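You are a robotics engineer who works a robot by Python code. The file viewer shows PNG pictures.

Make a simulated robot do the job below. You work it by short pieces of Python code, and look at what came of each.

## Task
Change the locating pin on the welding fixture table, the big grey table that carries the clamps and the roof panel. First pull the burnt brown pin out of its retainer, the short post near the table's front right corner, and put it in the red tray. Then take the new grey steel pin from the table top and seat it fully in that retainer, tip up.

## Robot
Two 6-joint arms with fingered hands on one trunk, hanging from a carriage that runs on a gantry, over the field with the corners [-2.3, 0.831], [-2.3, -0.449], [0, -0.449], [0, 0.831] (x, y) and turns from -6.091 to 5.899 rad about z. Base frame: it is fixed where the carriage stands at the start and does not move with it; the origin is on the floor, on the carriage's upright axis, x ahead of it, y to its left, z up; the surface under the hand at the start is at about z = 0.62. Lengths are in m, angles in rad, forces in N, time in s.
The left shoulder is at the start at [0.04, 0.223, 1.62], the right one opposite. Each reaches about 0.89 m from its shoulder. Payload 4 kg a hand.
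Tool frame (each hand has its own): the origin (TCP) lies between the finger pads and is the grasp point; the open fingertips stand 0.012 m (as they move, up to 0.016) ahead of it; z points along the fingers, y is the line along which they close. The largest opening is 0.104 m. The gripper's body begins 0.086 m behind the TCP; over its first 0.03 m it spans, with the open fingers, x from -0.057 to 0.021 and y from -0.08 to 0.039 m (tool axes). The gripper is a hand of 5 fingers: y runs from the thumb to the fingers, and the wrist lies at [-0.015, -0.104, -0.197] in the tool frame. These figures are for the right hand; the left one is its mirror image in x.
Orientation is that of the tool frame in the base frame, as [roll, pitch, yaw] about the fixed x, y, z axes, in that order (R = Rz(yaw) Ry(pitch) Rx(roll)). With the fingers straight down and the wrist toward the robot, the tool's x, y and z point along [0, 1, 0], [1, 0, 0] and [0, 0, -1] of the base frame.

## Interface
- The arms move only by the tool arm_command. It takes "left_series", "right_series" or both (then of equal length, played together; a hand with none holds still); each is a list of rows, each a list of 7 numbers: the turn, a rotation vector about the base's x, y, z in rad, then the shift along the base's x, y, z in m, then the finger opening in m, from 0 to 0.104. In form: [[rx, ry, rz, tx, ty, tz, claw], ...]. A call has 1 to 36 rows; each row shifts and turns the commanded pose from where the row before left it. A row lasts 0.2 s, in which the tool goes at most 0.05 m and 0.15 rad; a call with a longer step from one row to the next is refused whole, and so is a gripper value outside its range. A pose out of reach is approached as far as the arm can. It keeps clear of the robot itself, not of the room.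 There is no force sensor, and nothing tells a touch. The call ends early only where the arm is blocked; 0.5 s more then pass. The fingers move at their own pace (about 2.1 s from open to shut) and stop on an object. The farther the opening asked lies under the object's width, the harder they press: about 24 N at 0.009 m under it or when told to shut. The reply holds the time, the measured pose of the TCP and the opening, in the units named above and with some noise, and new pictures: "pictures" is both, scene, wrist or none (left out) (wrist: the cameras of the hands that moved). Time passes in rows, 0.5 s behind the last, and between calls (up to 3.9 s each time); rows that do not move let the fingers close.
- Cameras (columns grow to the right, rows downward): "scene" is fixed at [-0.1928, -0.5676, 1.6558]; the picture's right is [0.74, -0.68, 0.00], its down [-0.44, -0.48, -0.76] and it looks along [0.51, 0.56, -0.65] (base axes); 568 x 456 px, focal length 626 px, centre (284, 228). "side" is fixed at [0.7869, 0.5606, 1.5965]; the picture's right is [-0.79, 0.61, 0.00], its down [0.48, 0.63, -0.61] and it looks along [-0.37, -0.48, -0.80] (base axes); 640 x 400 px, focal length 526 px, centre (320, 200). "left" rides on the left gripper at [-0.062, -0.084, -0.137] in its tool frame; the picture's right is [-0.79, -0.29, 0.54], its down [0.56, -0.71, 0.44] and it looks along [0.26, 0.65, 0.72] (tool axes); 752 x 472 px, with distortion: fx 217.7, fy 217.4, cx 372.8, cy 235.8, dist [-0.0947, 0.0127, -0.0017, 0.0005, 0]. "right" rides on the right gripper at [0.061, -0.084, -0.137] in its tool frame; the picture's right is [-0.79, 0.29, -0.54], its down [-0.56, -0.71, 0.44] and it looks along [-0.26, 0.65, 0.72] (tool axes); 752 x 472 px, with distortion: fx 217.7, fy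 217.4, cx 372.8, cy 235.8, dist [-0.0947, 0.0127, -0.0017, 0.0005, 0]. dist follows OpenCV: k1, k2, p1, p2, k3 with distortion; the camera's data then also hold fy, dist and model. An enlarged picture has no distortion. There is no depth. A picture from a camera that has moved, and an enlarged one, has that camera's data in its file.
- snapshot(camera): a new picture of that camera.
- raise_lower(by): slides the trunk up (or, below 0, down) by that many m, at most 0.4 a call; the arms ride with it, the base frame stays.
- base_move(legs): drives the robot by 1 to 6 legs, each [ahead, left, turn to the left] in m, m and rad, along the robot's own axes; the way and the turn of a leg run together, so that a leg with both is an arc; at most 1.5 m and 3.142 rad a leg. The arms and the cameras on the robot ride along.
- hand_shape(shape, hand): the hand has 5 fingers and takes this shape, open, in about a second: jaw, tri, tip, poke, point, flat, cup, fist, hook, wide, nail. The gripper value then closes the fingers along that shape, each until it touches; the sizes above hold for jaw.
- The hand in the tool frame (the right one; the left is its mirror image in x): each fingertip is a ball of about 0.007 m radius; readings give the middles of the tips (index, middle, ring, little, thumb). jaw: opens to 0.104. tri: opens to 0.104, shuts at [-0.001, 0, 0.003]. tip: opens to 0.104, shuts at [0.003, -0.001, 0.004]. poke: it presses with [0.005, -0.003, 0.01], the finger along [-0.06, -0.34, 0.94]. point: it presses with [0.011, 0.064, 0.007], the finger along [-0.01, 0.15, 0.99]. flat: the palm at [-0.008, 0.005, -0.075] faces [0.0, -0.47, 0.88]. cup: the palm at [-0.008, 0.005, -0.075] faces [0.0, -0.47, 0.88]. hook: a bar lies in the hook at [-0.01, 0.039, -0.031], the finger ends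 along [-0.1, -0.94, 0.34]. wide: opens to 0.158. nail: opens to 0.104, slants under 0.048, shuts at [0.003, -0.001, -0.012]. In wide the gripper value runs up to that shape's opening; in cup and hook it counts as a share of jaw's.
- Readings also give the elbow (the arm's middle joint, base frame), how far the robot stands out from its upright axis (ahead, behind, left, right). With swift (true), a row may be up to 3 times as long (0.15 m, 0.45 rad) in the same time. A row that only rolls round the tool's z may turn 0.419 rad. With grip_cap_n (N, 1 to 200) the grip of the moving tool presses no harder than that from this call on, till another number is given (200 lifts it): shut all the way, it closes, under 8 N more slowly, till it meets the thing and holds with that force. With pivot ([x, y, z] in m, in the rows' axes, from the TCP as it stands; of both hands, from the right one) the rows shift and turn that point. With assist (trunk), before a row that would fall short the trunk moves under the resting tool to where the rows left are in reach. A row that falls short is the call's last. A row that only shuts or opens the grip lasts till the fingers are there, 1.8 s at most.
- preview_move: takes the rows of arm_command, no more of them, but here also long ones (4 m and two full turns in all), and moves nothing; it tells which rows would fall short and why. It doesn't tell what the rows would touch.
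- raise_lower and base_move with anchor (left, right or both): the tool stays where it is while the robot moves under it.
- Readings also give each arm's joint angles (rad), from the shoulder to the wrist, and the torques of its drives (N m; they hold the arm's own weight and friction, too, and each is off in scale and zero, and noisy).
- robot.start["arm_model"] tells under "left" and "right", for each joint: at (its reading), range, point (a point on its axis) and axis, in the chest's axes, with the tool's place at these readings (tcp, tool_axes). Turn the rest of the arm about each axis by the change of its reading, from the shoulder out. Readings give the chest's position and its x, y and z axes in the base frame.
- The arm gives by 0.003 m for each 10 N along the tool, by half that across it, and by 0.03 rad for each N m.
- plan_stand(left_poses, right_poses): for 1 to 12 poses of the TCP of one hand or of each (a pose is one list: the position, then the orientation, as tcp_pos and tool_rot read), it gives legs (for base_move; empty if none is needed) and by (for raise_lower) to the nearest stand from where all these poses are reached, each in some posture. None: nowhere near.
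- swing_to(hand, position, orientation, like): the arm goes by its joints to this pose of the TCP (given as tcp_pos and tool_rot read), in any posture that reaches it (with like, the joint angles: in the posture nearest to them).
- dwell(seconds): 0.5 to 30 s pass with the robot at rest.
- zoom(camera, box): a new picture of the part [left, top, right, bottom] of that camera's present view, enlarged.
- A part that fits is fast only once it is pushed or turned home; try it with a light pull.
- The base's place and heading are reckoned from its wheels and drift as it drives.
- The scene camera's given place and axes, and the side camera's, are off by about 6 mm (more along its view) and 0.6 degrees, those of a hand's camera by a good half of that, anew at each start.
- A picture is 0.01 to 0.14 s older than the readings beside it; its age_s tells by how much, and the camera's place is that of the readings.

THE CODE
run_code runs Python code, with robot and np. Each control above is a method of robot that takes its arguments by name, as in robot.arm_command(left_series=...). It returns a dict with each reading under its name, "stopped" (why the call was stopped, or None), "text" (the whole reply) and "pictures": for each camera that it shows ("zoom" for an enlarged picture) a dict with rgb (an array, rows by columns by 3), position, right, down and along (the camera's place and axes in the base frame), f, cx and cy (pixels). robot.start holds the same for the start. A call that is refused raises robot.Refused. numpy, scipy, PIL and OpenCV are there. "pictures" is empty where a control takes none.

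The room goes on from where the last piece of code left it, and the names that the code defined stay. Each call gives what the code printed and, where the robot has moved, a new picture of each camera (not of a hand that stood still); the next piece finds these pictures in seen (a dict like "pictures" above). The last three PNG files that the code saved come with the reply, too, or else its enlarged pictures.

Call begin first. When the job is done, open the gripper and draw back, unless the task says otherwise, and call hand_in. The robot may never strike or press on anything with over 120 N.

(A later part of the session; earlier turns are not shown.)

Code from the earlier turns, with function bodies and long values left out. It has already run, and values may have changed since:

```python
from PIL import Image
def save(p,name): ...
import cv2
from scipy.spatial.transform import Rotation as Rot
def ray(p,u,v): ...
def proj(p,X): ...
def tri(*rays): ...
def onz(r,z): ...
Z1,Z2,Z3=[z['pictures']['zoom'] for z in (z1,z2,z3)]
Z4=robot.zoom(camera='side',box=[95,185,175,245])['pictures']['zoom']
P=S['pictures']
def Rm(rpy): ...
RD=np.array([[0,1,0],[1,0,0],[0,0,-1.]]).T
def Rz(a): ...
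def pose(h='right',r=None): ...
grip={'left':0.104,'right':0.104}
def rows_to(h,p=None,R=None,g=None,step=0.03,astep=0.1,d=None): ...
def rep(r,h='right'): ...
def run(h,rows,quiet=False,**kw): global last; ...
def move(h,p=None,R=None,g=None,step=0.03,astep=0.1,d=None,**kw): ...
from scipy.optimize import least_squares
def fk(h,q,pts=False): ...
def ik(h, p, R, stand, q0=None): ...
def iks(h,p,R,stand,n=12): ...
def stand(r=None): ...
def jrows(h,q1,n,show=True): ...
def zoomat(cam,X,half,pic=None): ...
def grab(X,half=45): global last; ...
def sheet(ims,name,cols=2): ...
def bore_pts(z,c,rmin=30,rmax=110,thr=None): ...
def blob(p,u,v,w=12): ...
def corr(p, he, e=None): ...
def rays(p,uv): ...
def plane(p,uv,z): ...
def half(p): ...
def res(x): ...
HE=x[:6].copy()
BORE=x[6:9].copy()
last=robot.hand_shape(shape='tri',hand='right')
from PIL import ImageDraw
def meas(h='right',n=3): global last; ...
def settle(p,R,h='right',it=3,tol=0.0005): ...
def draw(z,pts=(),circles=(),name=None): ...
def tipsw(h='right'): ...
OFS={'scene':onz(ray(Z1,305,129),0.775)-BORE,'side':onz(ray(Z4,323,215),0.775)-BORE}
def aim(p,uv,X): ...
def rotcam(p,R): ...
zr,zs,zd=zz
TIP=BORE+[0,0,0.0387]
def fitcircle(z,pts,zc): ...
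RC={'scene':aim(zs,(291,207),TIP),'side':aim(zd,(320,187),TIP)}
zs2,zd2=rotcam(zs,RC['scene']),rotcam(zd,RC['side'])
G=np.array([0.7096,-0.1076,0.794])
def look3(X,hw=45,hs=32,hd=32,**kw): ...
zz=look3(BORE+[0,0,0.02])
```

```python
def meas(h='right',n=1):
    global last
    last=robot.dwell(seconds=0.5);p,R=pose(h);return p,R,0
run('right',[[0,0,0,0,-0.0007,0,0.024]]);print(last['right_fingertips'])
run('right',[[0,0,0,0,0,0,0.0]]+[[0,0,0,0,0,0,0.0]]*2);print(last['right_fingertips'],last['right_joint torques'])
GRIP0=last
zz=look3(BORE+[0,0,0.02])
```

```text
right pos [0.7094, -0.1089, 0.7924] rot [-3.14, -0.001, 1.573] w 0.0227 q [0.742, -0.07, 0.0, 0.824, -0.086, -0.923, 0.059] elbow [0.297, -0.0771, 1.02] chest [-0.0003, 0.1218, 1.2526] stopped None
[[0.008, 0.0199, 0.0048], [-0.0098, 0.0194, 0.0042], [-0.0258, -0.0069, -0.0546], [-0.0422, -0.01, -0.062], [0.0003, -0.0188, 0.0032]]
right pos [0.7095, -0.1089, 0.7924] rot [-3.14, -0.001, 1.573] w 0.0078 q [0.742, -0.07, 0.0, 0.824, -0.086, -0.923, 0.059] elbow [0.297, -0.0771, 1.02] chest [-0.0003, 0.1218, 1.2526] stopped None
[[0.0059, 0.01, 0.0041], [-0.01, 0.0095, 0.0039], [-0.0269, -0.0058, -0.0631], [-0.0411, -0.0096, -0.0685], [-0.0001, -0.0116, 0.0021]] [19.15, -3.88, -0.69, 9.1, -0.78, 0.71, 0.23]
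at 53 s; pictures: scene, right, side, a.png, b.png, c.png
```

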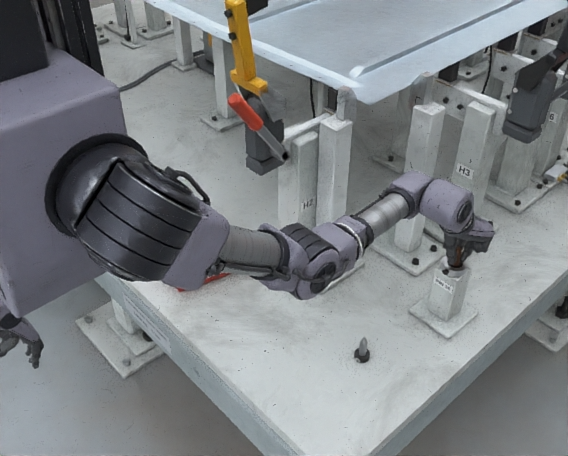

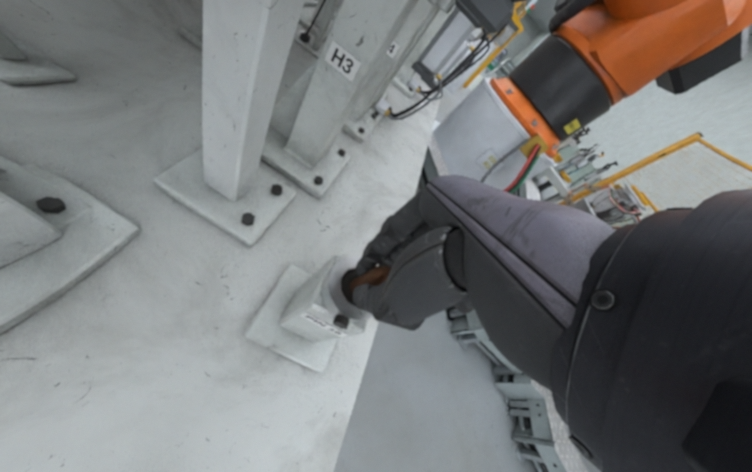

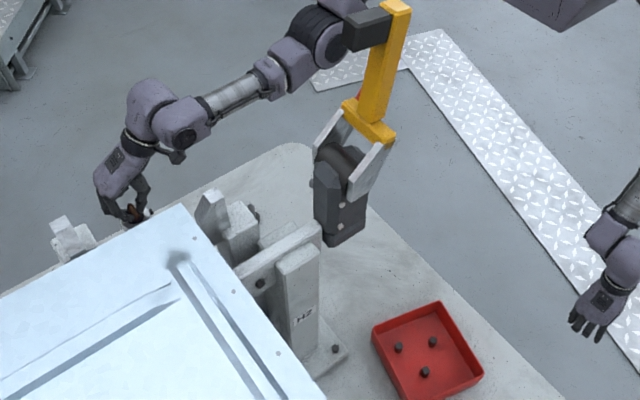

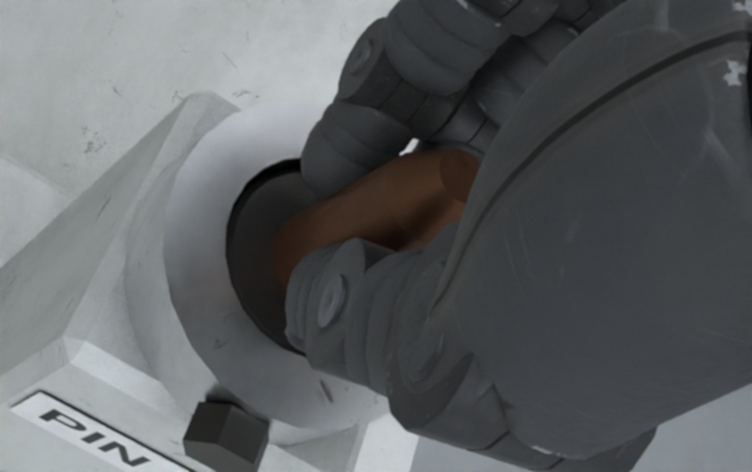

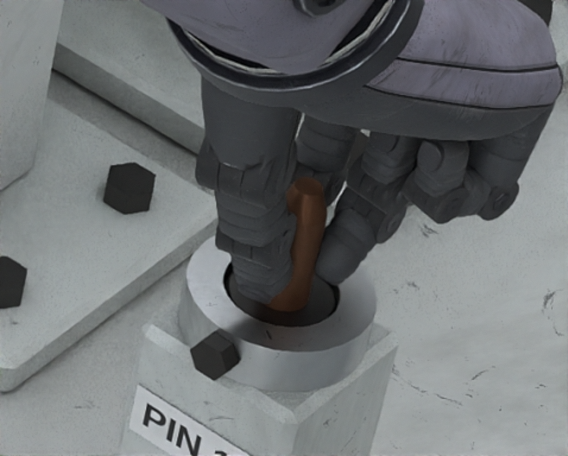

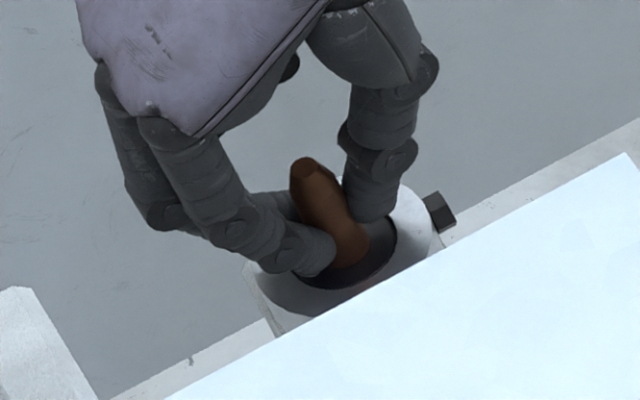

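```python
for i in range(5):
    run('right',[[0,0,0,0,0,0.001,0.0]]*2,quiet=True);print(last['right_tcp_pos'],last['right_tool_rot'],last['right_grip_width'],last['right_joint torques'],last['stopped'])
print(last['right_fingertips'])
zz=look3(BORE+[0,0,0.02])
```

```text
[0.7087, -0.1085, 0.7934] [3.142, -0.001, 1.573] 0.0058 [19.65, -4.52, -0.68, 8.91, -0.83, 0.71, 0.3] None
[0.7078, -0.1064, 0.7958] [3.142, -0.001, 1.573] 0.006 [19.79, -4.21, -0.77, 9.4, -0.79, 0.63, 0.24] None
[0.7099, -0.1079, 0.7989] [-3.14, -0.001, 1.573] 0.006 [19.73, -4.42, -0.74, 9.52, -0.82, 0.69, 0.25] None
[0.7099, -0.1079, 0.7994] [-3.14, -0.001, 1.573] 0.006 [19.5, -4.52, -0.62, 9.55, -0.81, 0.69, 0.24] None
[0.711, -0.1081, 0.8027] [3.142, -0.001, 1.573] 0.006 [20.01, -4.46, -0.72, 9.51, -0.81, 0.73, 0.26] None
[[0.0059, 0.01, 0.0041], [-0.01, 0.0095, 0.0039], [-0.0268, -0.0034, -0.0661], [-0.0433, -0.0069, -0.0706], [0.0004, -0.0107, 0.0017]]
at 56 s; pictures: scene, right, side, a.png, b.png, c.png
```

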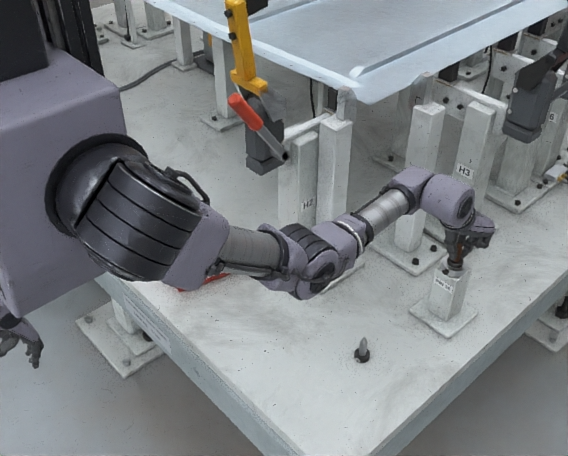

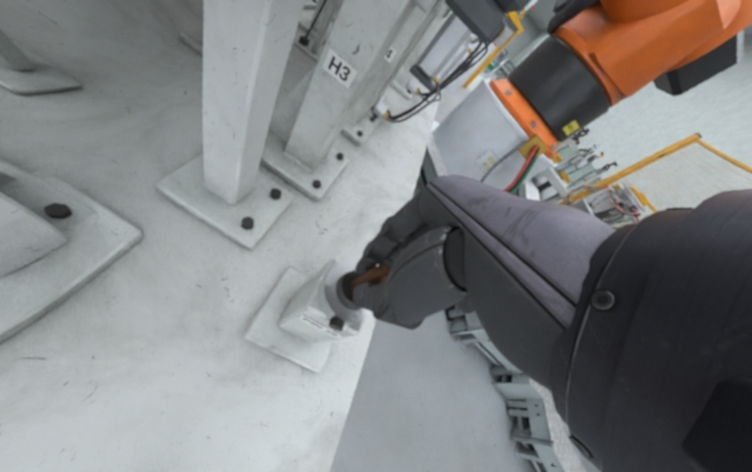

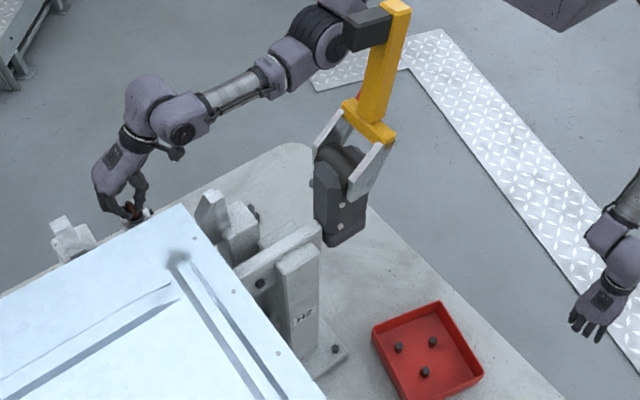

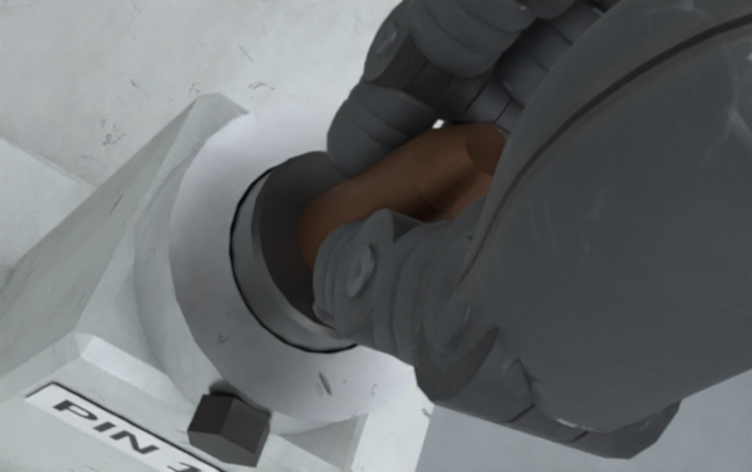

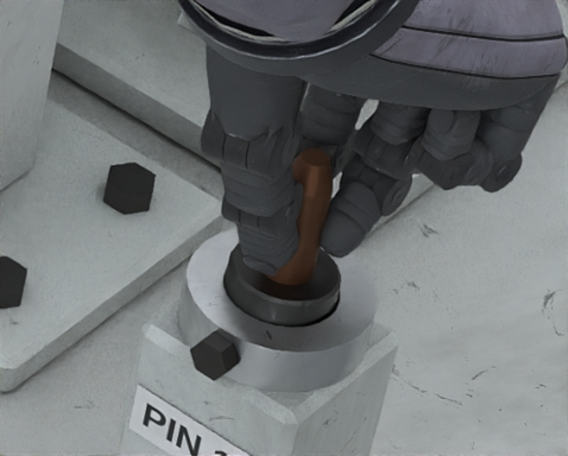

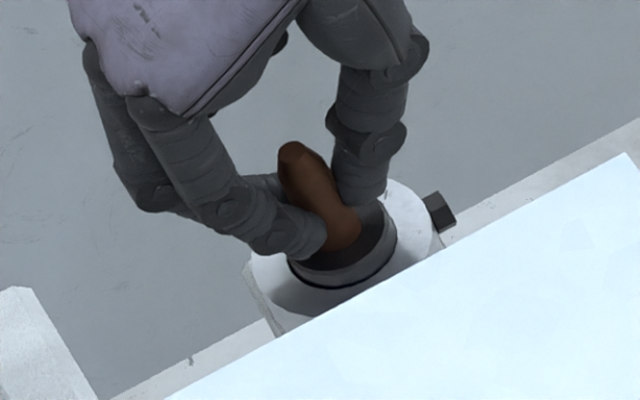

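```python
run('right',[[0,0,0,0,0,0.002,0.0]]*8+[[0,0,0,0,0,0.005,0.0]]*5);print(last['right_fingertips'],last['right_joint torques'])
zz=look3(BORE+[0,0,0.035],hs=36,hd=36)
```

```text
right pos [0.7092, -0.1083, 0.8444] rot [3.142, -0.001, 1.573] w 0.0061 q [0.738, -0.077, 0.0, 0.997, -0.086, -1.091, 0.047] elbow [0.2911, -0.0737, 1.0174] chest [-0.0004, 0.1218, 1.2526] stopped None
[[0.0059, 0.01, 0.0041], [-0.01, 0.0095, 0.0039], [-0.0268, -0.0034, -0.0661], [-0.0433, -0.0069, -0.0706], [0.0004, -0.0107, 0.0017]] [20.48, -4.31, -0.74, 9.18, -0.86, 0.86, 0.27]
at 59 s; pictures: scene, right, side, a.png, b.png, c.png
```

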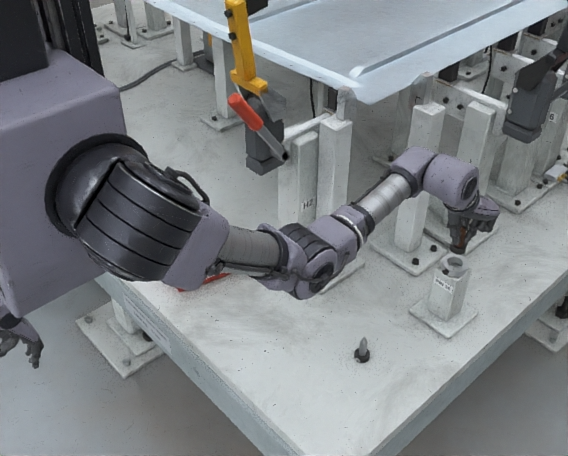

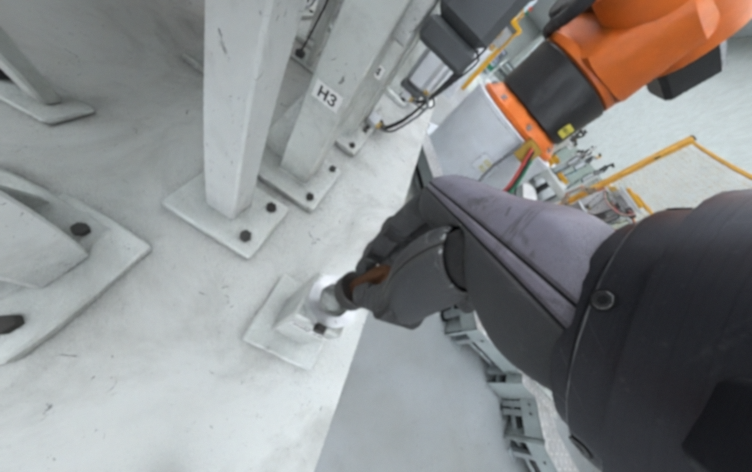

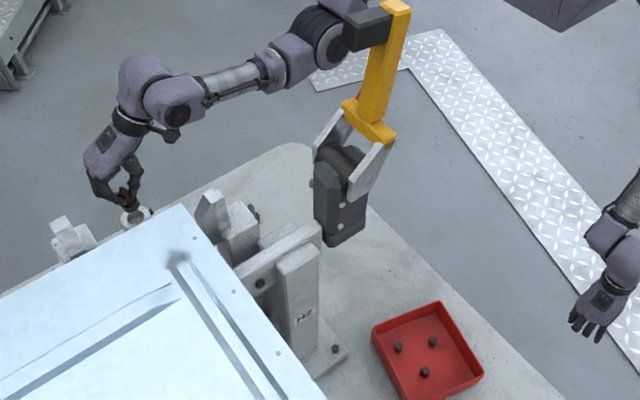

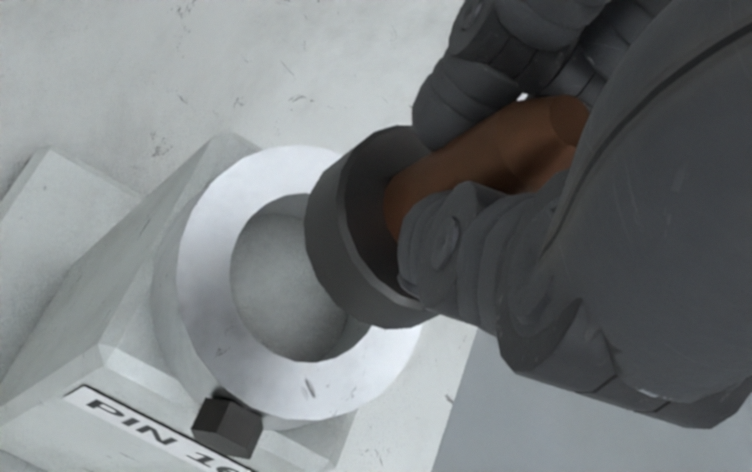

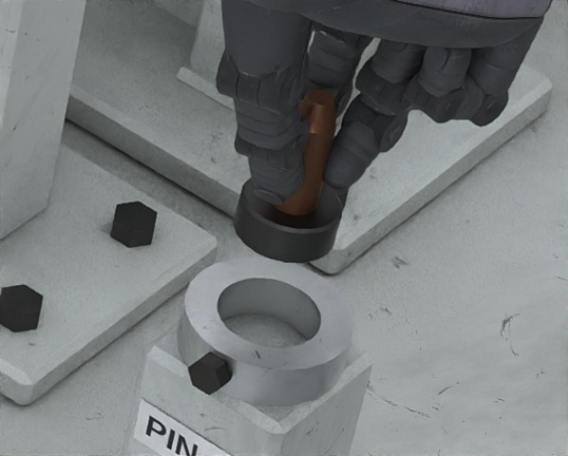

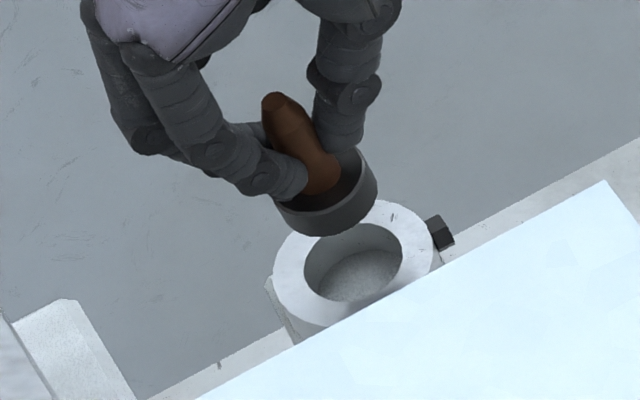

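```python
REF_OLD=zz;REF_OLD_POSE=pose()
move('right',d=[0,0,0.03],step=0.015)
move('right',[0.52,-0.12,0.85],RD,step=0.025)
pl=robot.snapshot(camera='left')['pictures']['left'];save(pl,'a.png')
for uv in [(212,378),(240,470),(395,432),(750,290)]: print(uv,onz(ray(pl,*uv),0.0),onz(ray(pl,*uv),0.2))
for st in [(-0.1,0.63,0,1.25),(-0.06,0.63,0,1.25)]:
    for z in (0.85,0.75,0.66): print(ik('right',[0.405,0.39,z],RD,st,last['right_joint angles']))
```

```text
right pos [0.7098, -0.1073, 0.8757] rot [3.142, -0.003, 1.573] w 0.006 q [0.754, -0.079, 0.0, 1.066, -0.084, -1.178, 0.042] elbow [0.2956, -0.0733, 1.0214] chest [-0.0004, 0.1218, 1.2526] stopped None
right pos [0.52, -0.1208, 0.8492] rot [3.141, 0.004, 1.562] w 0.0 q [0.187, -0.113, 0.0, 1.897, -0.113, -1.435, -0.031] elbow [0.1303, -0.0603, 0.9241] chest [-0.0004, 0.1219, 1.2526] stopped None
(212, 378) [-0.0244  1.9391  0.    ] [-0.0296  1.4812  0.2   ]
(240, 470) [-0.5726  2.1994  0.    ] [-0.4095  1.6615  0.2   ]
(395, 432) [-0.5566  1.0309  0.    ] [-0.3984  0.8519  0.2   ]
(750, 290) [-0.541   0.0288  0.    ] [-0.3876  0.1576  0.2   ]
(array([ 0.1531, -0.1196,  0.    ,  1.9569, -0.1059, -1.462 , -0.0452]), np.float64(1.0713971962545325e-10), array([[-0.06  ,  0.4777,  1.25  ],
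       [-0.06  ,  0.407 ,  1.25  ],
       [-0.0444,  0.4193,  1.1487],
       [ 0.022 ,  0.448 ,  0.917 ],
       [ 0.1225,  0.447 ,  0.9418],
       [ 0.3005,  0.3751,  1.0473],
       [ 0.3336,  0.3751,  1.0034]]))
(array([ 0.0671, -0.0936,  0.    ,  1.7233, -0.086 , -1.1441, -0.0156]), np.float64(2.151790203811714e-09), array([[-0.06  ,  0.4777,  1.25  ],
       [-0.06  ,  0.407 ,  1.25  ],
       [-0.0531,  0.4166,  1.1475],
       [-0.0068,  0.4391,  0.9102],
       [ 0.0963,  0.4406,  0.9023],
       [ 0.3005,  0.3751,  0.9473],
       [ 0.3336,  0.3751,  0.9034]]))
(array([ 0.0695, -0.0731,  0.    ,  1.4268, -0.0816, -0.8511,  0.0139]), np.float64(1.0428265394304973e-10), array([[-0.06  ,  0.4777,  1.25  ],
       [-0.06  ,  0.407 ,  1.25  ],
       [-0.0529,  0.4145,  1.1473],
       [-0.006 ,  0.4321,  0.9098],
       [ 0.0904,  0.4354,  0.8724],
       [ 0.3005,  0.3751,  0.8573],
       [ 0.3336,  0.3751,  0.8134]]))
(array([ 0.0488, -0.1402,  0.    ,  2.0876, -0.1162, -1.4867, -0.0693]), np.float64(4.854143181634384e-13), array([[-0.02  ,  0.4777,  1.25  ],
       [-0.02  ,  0.407 ,  1.25  ],
       [-0.015 ,  0.4214,  1.1479],
       [ 0.0269,  0.455 ,  0.9112],
       [ 0.1266,  0.452 ,  0.9384],
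       [ 0.3005,  0.3751,  1.0473],
       [ 0.3336,  0.3751,  1.0034]]))
(array([-0.0458, -0.1062,  0.    ,  1.85  , -0.0893, -1.1573, -0.0319]), np.float64(1.2275977848783454e-08), array([[-0.02  ,  0.4777,  1.25  ],
       [-0.02  ,  0.407 ,  1.25  ],
       [-0.0247,  0.4179,  1.1475],
       [-0.0054,  0.4435,  0.9068],
       [ 0.0978,  0.4437,  0.9003],
       [ 0.3005,  0.3751,  0.9473],
       [ 0.3336,  0.3751,  0.9034]]))
(array([-0.0476, -0.0809,  0.    ,  1.5581, -0.0818, -0.8649,  0.0013]), np.float64(1.0754816089851334e-10), array([[-0.02  ,  0.4777,  1.25  ],
       [-0.02  ,  0.407 ,  1.25  ],
       [-0.0249,  0.4153,  1.1472],
       [-0.0061,  0.4348,  0.906 ],
       [ 0.0908,  0.4374,  0.8699],
       [ 0.3005,  0.3751,  0.8573],
       [ 0.3336,  0.3751,  0.8134]]))
at 62 s; pictures: scene, right, side, a.png
```

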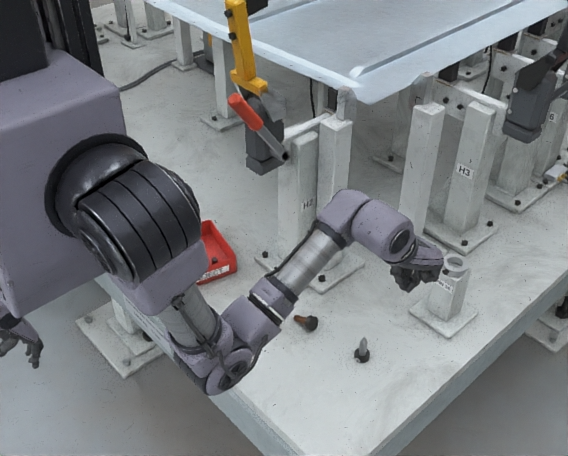

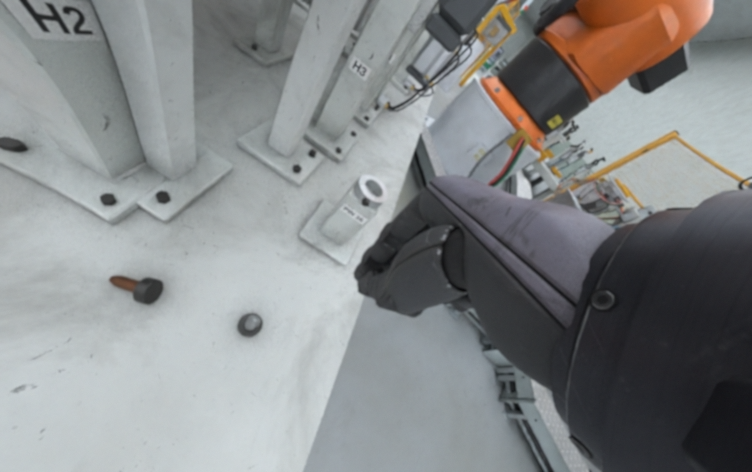

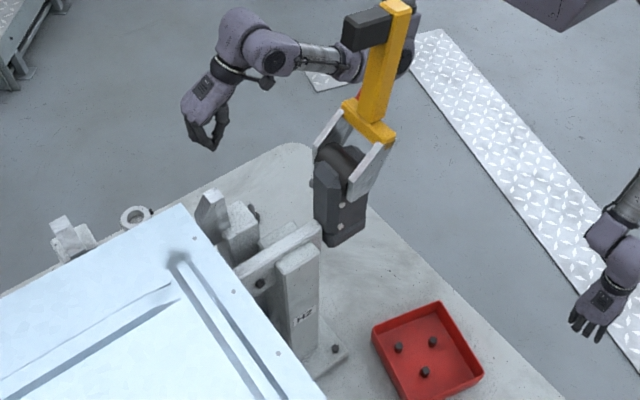

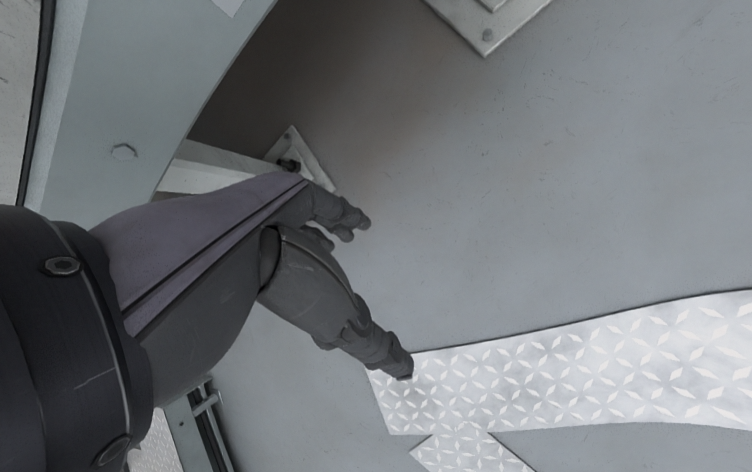

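```python
last=robot.dwell(seconds=1.0)
p=robot.snapshot(camera='right')['pictures']['right']
OLD=onz(ray(corr(p,HE),140,288),0.633);print(OLD)
zr=corr(zoomat('right',OLD,40,corr(p,HE)),HE);save(zr,'a.png')
zs=rotcam(robot.zoom(camera='scene',box=[280,295,390,383])['pictures']['zoom'],RC['scene']);save(zs,'b.png')
r0,s0,d0=REF_OLD
print('tip in grip',tri(ray(r0,570,120),ray(s0,320,100),ray(d0,275,101)),'tcp',REF_OLD_POSE[0])
print('base top centre',tri(ray(s0,290,203),ray(d0,320,177)))
sheet([cv2.resize(s0['rgb'][60:290,200:400],None,fx=3,fy=3,interpolation=cv2.INTER_CUBIC),cv2.resize(d0['rgb'][40:270,200:400],None,fx=3,fy=3,interpolation=cv2.INTER_CUBIC)],'c.png')
```

```text
[0.4644 0.0708 0.633 ]
tip in grip (array([ 0.7123, -0.1077,  0.8649]), [0.0011, 0.0009, 0.0003]) tcp [ 0.7092 -0.1083  0.8444]
base top centre (array([ 0.7095, -0.1073,  0.8226]), [0.0002, 0.0002])
at 63 s; pictures: scene, side, a.png, b.png, c.png
```

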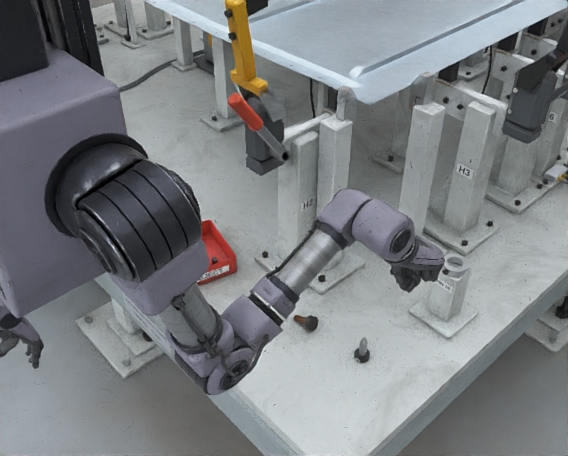

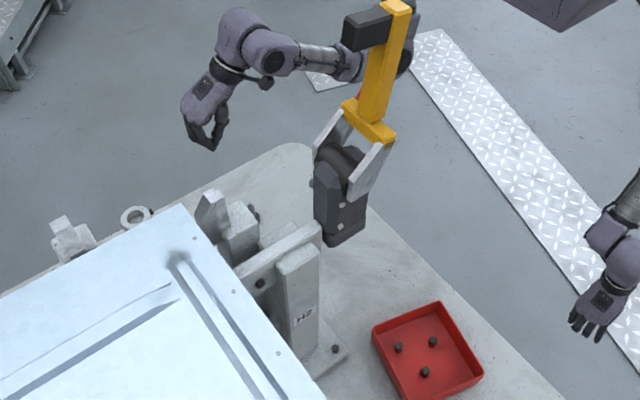

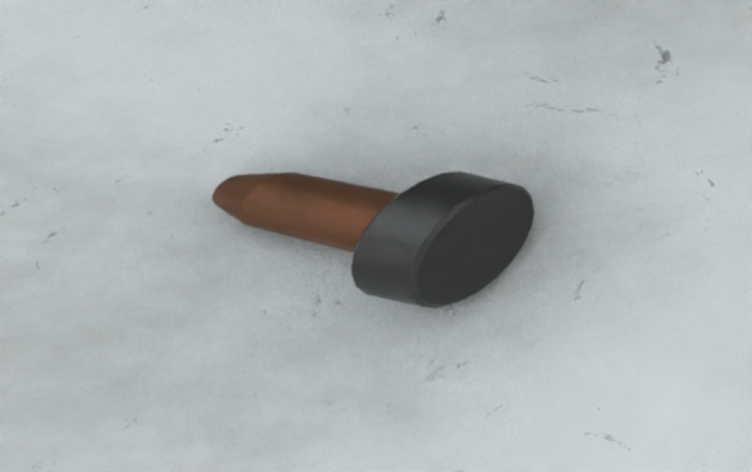

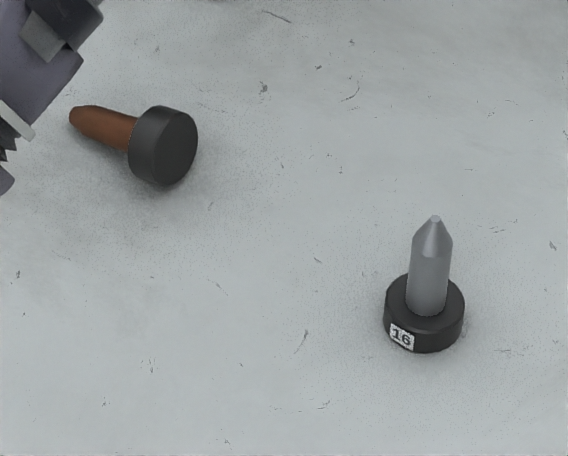

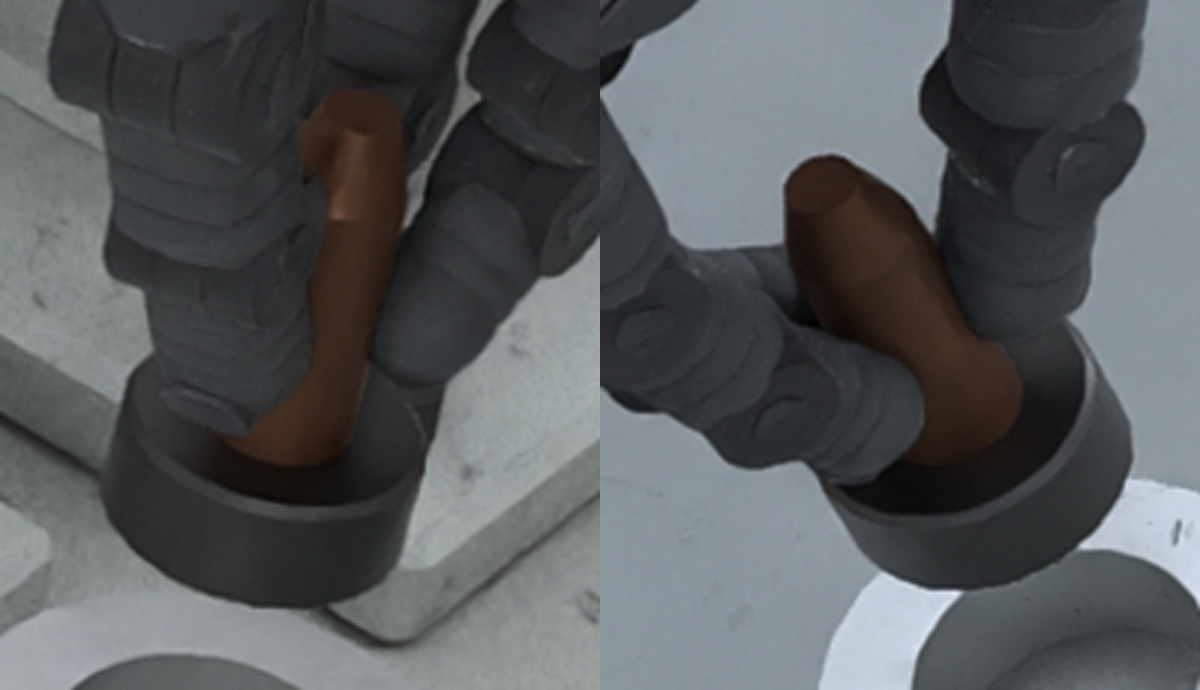

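```python
print('old base end',tri(ray(zr,474,245),ray(zs,176,147)),'tip',tri(ray(zr,220,193),ray(zs,73,116)))
run('right',[[0,0,0,0,0,0,0.045]],quiet=True)
move('right',[0.50,-0.07,0.76],RD,step=0.02)
last=robot.base_move(legs=[[-0.03,0.15,0]],anchor='right');rep(last)
move('right',[0.47,0.03,0.72],RD,step=0.02)
last=robot.dwell(seconds=0.5)
p=robot.snapshot(camera='right')['pictures']['right']
zr2=corr(zoomat('right',OLD,55,corr(p,HE)),HE);save(zr2,'a.png')
zs2=rotcam(robot.zoom(camera='scene',box=[270,270,380,358])['pictures']['zoom'],RC['scene']);save(zs2,'b.png')
```

```text
old base end (array([0.4671, 0.0535, 0.6376]), [0.0009, 0.0009]) tip (array([0.4577, 0.1063, 0.6212]), [0.0015, 0.0015])
right pos [0.5081, -0.0907, 0.7944] rot [3.138, 0.001, 1.572] w 0.0436 q [0.101, -0.199, 0.0, 1.808, -0.18, -1.255, -0.049] elbow [0.1018, -0.0329, 0.9183] chest [-0.0003, 0.1217, 1.2526] stopped None
right pos [0.5079, -0.0909, 0.7947] rot [3.138, 0.001, 1.57] w 0.0436 q [0.173, 0.271, 0.0, 1.689, 0.257, -1.208, 0.035] elbow [0.0963, -0.0439, 0.9305] chest [-0.0304, 0.2722, 1.2533] stopped None
right pos [0.4689, 0.032, 0.7204] rot [3.138, 0.002, 1.57] w 0.0436 q [0.044, -0.089, 0.0, 1.644, -0.087, -1.04, -0.007] elbow [0.0565, 0.0821, 0.911] chest [-0.0304, 0.2724, 1.2533] stopped None
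at 72 s; pictures: scene, right, left, side, a.png, b.png
```

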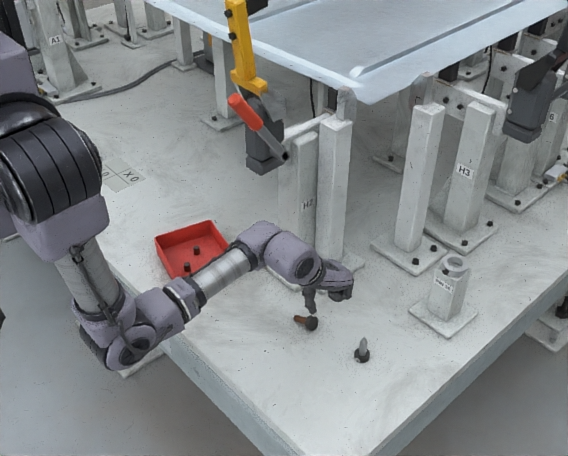

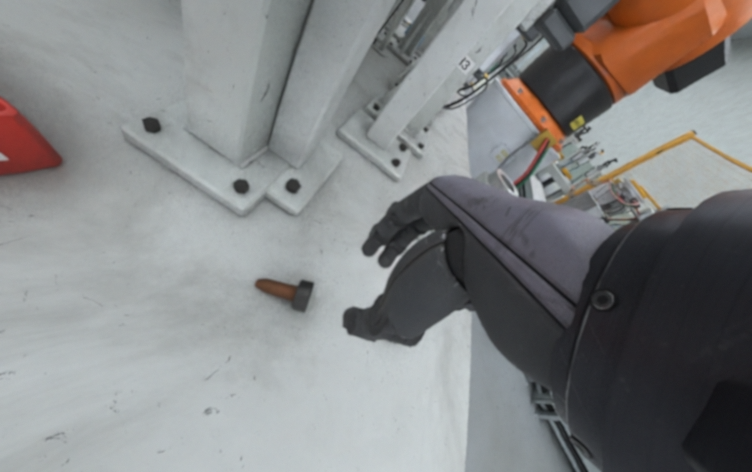

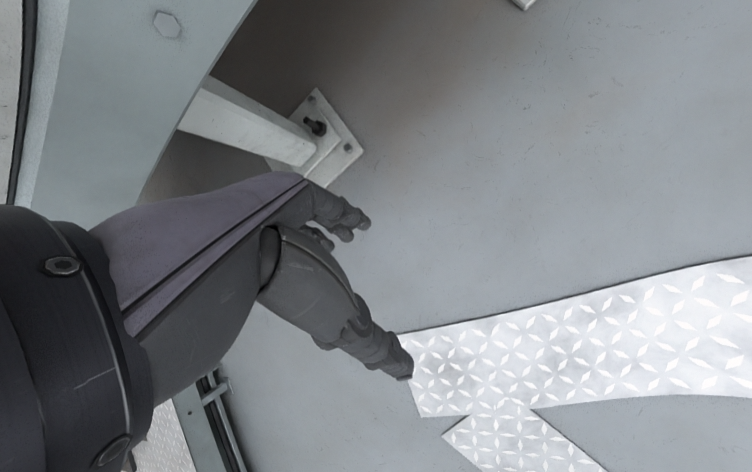

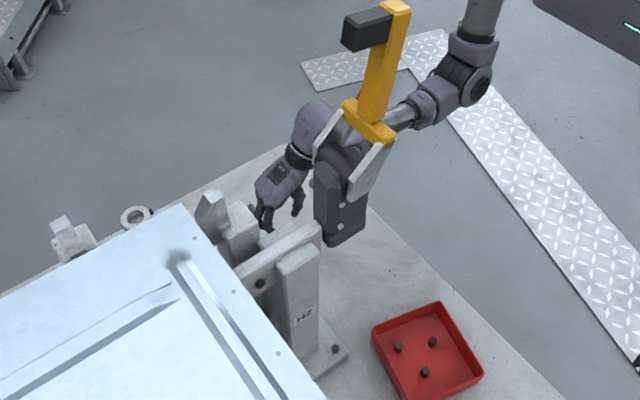

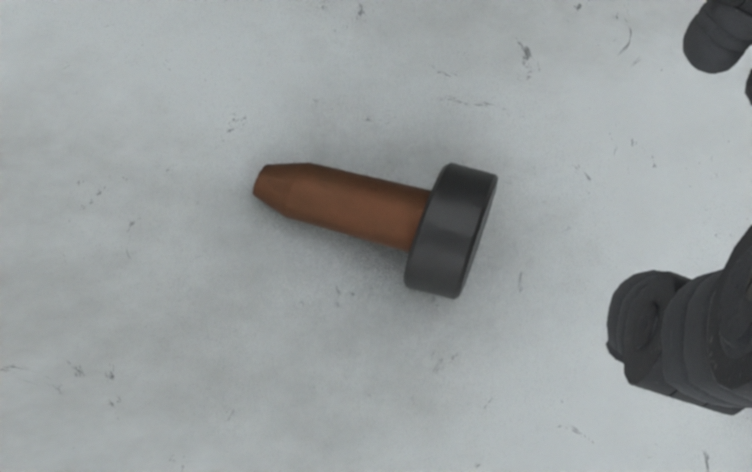

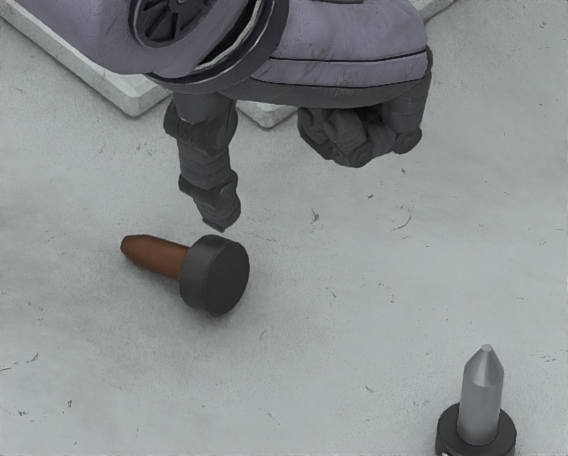

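```python
print('scratch',tri(ray(zr,664,55),ray(zr2,526,52)),tri(ray(zr,579,289),ray(zr2,520,281)),tri(ray(zr,319,301),ray(zr2,338,293)))
print('base end',tri(ray(zr,474,245),ray(zr2,480,236)),tri(ray(zr,474,245),ray(zr2,480,236),ray(zs2,228,275)))
print('tip',tri(ray(zr,221,191),ray(zr2,259,181)),tri(ray(zr,221,191),ray(zr2,259,181),ray(zs2,125,244)))
print(onz(ray(zr2,480,236),0.620+0.0155),onz(ray(zr2,259,181),0.620+0.005))
print('H2 plate corners',onz(ray(corr(p,HE),241,212),0.63),onz(ray(corr(p,HE),294,212),0.63), 'tray',onz(ray(corr(p,HE),62,163),0.62))
```

```text
scratch (array([0.532 , 0.064 , 0.6201]), [0.0001, 0.0001]) (array([0.4686, 0.0335, 0.6206]), [0.0005, 0.0005]) (array([0.4451, 0.0741, 0.6218]), [0.0003, 0.0003])
base end (array([0.4667, 0.0533, 0.6419]), [0.0004, 0.0004]) (array([0.4673, 0.053 , 0.6391]), [0.0011, 0.0007, 0.0009])
tip (array([0.4574, 0.1045, 0.6296]), [0.0001, 0.0001]) (array([0.4582, 0.1054, 0.6232]), [0.0019, 0.0013, 0.0015])
[0.4693 0.0522 0.6355] [0.4589 0.1048 0.625 ]
H2 plate corners [0.5131 0.1606 0.63  ] [0.5516 0.1174 0.63  ] tray [0.4606 0.3053 0.62  ]
at 72 s; pictures: none, as the robot has not moved
```

```python
RG=Rz(0.19)@RD
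G=np.array([0.4626,0.0848,0.68])
move('right',G,RG,g=0.04,step=0.015)
move('right',[G[0],G[1],0.648],RG,step=0.01)
def look2(X,hw=50,hs=36,**kw):
    p=robot.snapshot(camera='right')['pictures']['right']
    zr=corr(zoomat('right',X,hw,corr(p,HE)),HE)
    zs=rotcam(zoomat('scene',X,hs,rotcam(P['scene'],RC['scene'])),RC['scene'])
    draw(zr,name='a.png',**kw);draw(zs,name='b.png',**kw)
    return zr,zs
zz=look2([G[0],G[1],0.64],pts=[[0.4688,0.0525,0.6355],[0.4588,0.1048,0.625]])
```

```text
right pos [0.4639, 0.0852, 0.6802] rot [-3.137, -0.001, 1.765] w 0.0396 q [0.045, -0.164, 0.0, 1.531, -0.024, -0.946, -0.232] elbow [0.0553, 0.102, 0.9156] chest [-0.0304, 0.2721, 1.2533] stopped None
right pos [0.4626, 0.084, 0.6473] rot [-3.138, -0.005, 1.755] w 0.0396 q [0.054, -0.152, 0.0, 1.414, -0.019, -0.838, -0.216] elbow [0.0608, 0.0998, 0.9133] chest [-0.0304, 0.2722, 1.2533] stopped None
at 75 s; pictures: scene, right, side, a.png, b.png
```

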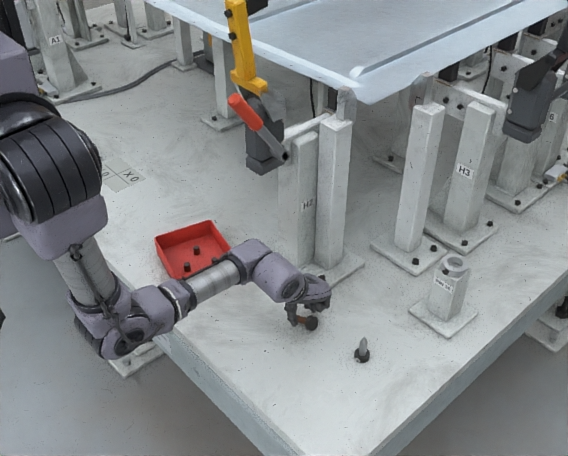

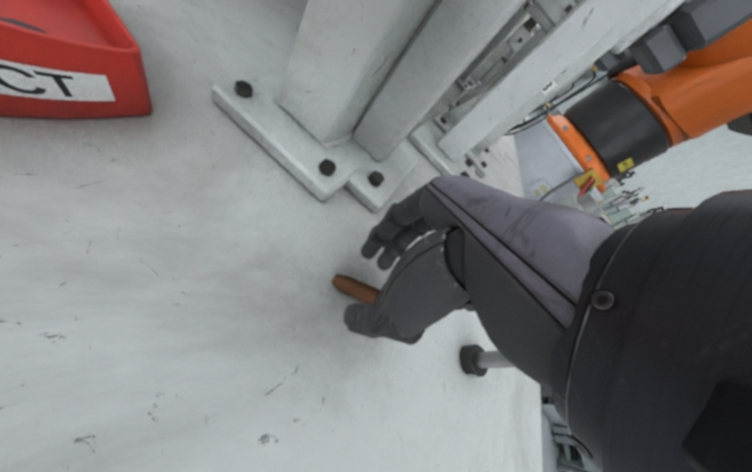

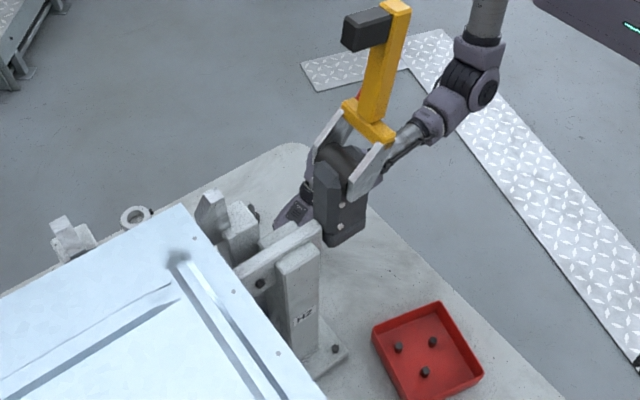

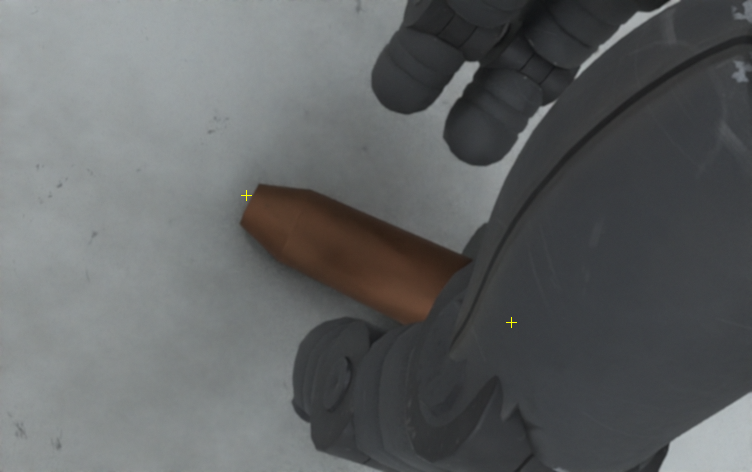

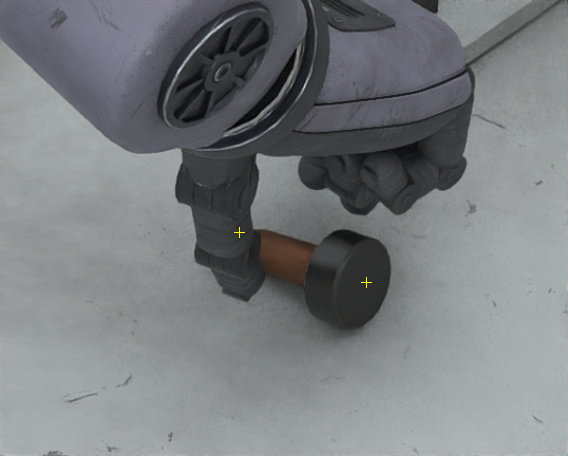

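```python
def st(): print(last['right_tcp_pos'],last['right_tool_rot'],last['right_grip_width'],last['right_joint torques'],last['stopped'])
run('right',[[0,0,0,-0.0005,0,-0.004,0.04]]*2,quiet=True);st()
for i in range(3):
    run('right',[[0,0,0,0,0,-0.0018,0.04]],quiet=True);st()
run('right',[[0,0,0,0,0,0,0.0]]*4,quiet=True,grip_cap_n=10);st();print(last['right_fingertips'])
last=robot.dwell(seconds=1);st();print(last['right_fingertips'])
run('right',[[0,0,0,0,0,0.003,0.0]]*5,quiet=True);st();print(last['right_fingertips'])
zz=look2(pose()[0])
```

```text
[0.4619, 0.0836, 0.6399] [-3.138, -0.003, 1.756] 0.0396 [8.89, -6.16, -0.74, 8.86, -0.68, 0.77, 0.27] None
[0.4619, 0.0837, 0.637] [-3.138, -0.003, 1.756] 0.0396 [9.83, -5.12, -0.7, 8.31, -0.59, 0.84, 0.28] None
[0.4615, 0.0845, 0.6354] [-3.138, -0.003, 1.756] 0.0396 [9.9, -5.19, -0.72, 8.48, -0.6, 0.86, 0.27] None
[0.4615, 0.0827, 0.6336] [-3.136, -0.003, 1.756] 0.0396 [9.88, -5.12, -0.76, 8.47, -0.59, 0.85, 0.25] None
[0.4616, 0.0826, 0.6338] [-3.138, -0.003, 1.756] 0.0087 [9.74, -5.4, -0.75, 8.19, -0.58, 0.8, 0.25] None
[[0.0063, 0.0084, 0.004], [-0.0095, 0.0078, 0.0052], [-0.0266, -0.0058, -0.063], [-0.0413, -0.0099, -0.068], [-0.0008, -0.0157, 0.0029]]
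[0.4617, 0.0826, 0.6337] [-3.138, -0.003, 1.756] 0.0088 [9.36, -5.55, -0.63, 8.61, -0.63, 0.74, 0.27] None
[[0.0063, 0.0084, 0.004], [-0.0102, 0.0078, 0.0041], [-0.0268, -0.0047, -0.0651], [-0.0432, -0.0079, -0.0704], [-0.0008, -0.0157, 0.0029]]
[0.4609, 0.0831, 0.6478] [-3.138, -0.005, 1.756] 0.0089 [10.48, -5.18, -0.66, 9.31, -0.62, 0.82, 0.27] None
[[0.0065, 0.0085, 0.0027], [-0.0102, 0.0078, 0.0041], [-0.0268, -0.0047, -0.0651], [-0.0432, -0.0079, -0.0704], [0.0014, -0.0152, 0.0033]]
at 82 s; pictures: scene, right, side, a.png, b.png
```

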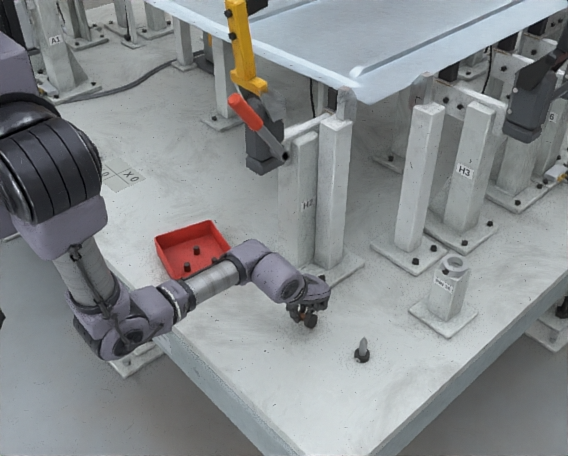

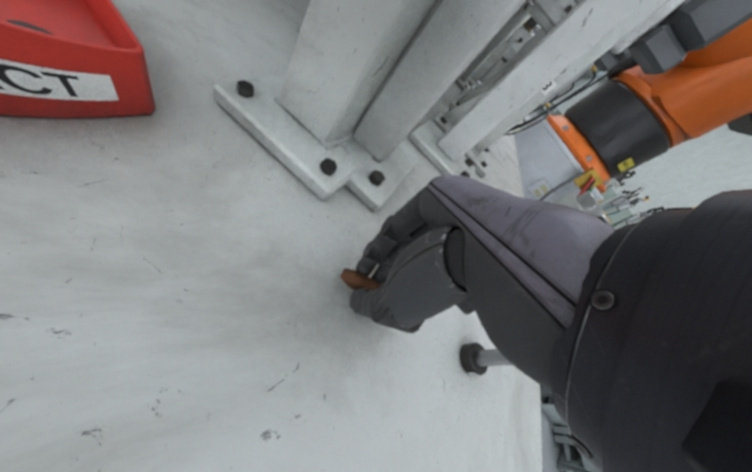

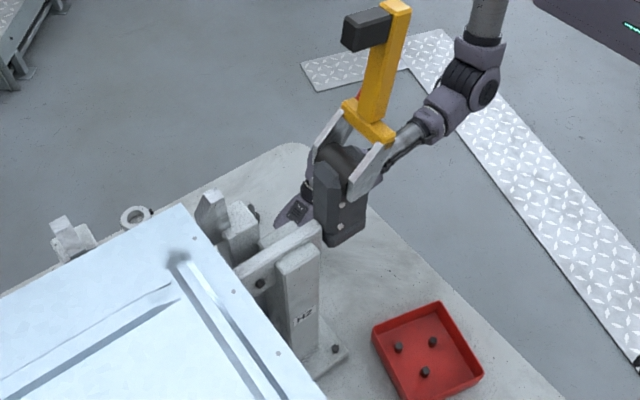

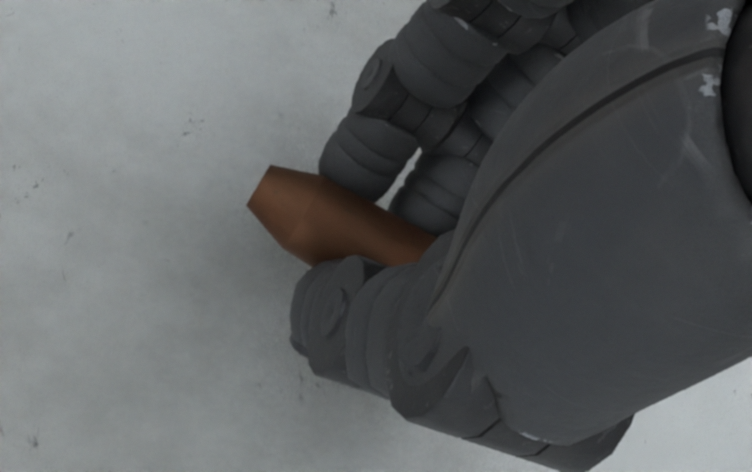

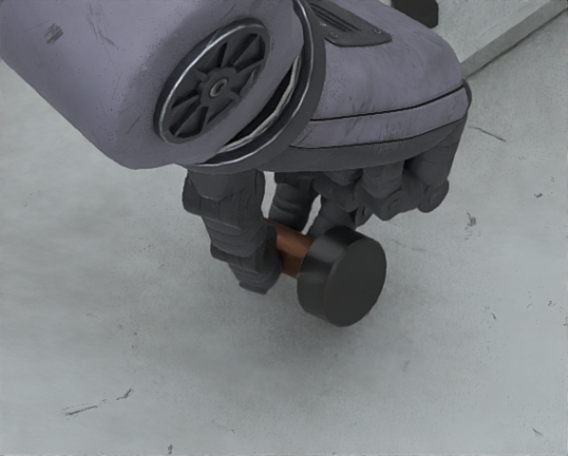

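```python
BOX=[320,235,430,320]
def hz(): return corr(robot.zoom(camera='right',box=BOX)['pictures']['zoom'],HE)
h0=hz()
last=robot.dwell(seconds=5);st();h1=hz()
run('right',[[0,0,0,-0.02,0,0,0.0]]*3,quiet=True);st();h2=hz()
run('right',[[0,0,0,0.02,0,0,0.0]]*1+[[0,0,0,-0.02,0,0,0.0]]*1,quiet=True);st();h3=hz()
print(last['right_fingertips'])
sheet([h['rgb'] for h in (h0,h1,h2,h3)],'a.png')
```

```text
[0.4607, 0.0837, 0.6493] [-3.138, -0.005, 1.756] 0.0077 [10.0, -5.49, -0.78, 9.22, -0.69, 0.92, 0.26] None
[0.4019, 0.083, 0.6487] [-3.138, -0.005, 1.756] 0.0068 [7.3, -5.38, -0.79, 9.28, -0.59, 0.8, 0.27] None
[0.3995, 0.0831, 0.6477] [-3.138, -0.005, 1.756] 0.0068 [6.79, -6.26, -0.75, 9.18, -0.66, 0.97, 0.25] None
[[0.0062, 0.0101, 0.0034], [-0.0106, 0.0081, 0.0055], [-0.0268, -0.0047, -0.0651], [-0.0432, -0.0066, -0.0708], [-0.0001, -0.0153, 0.003]]
at 89 s; pictures: scene, right, side, a.png
```

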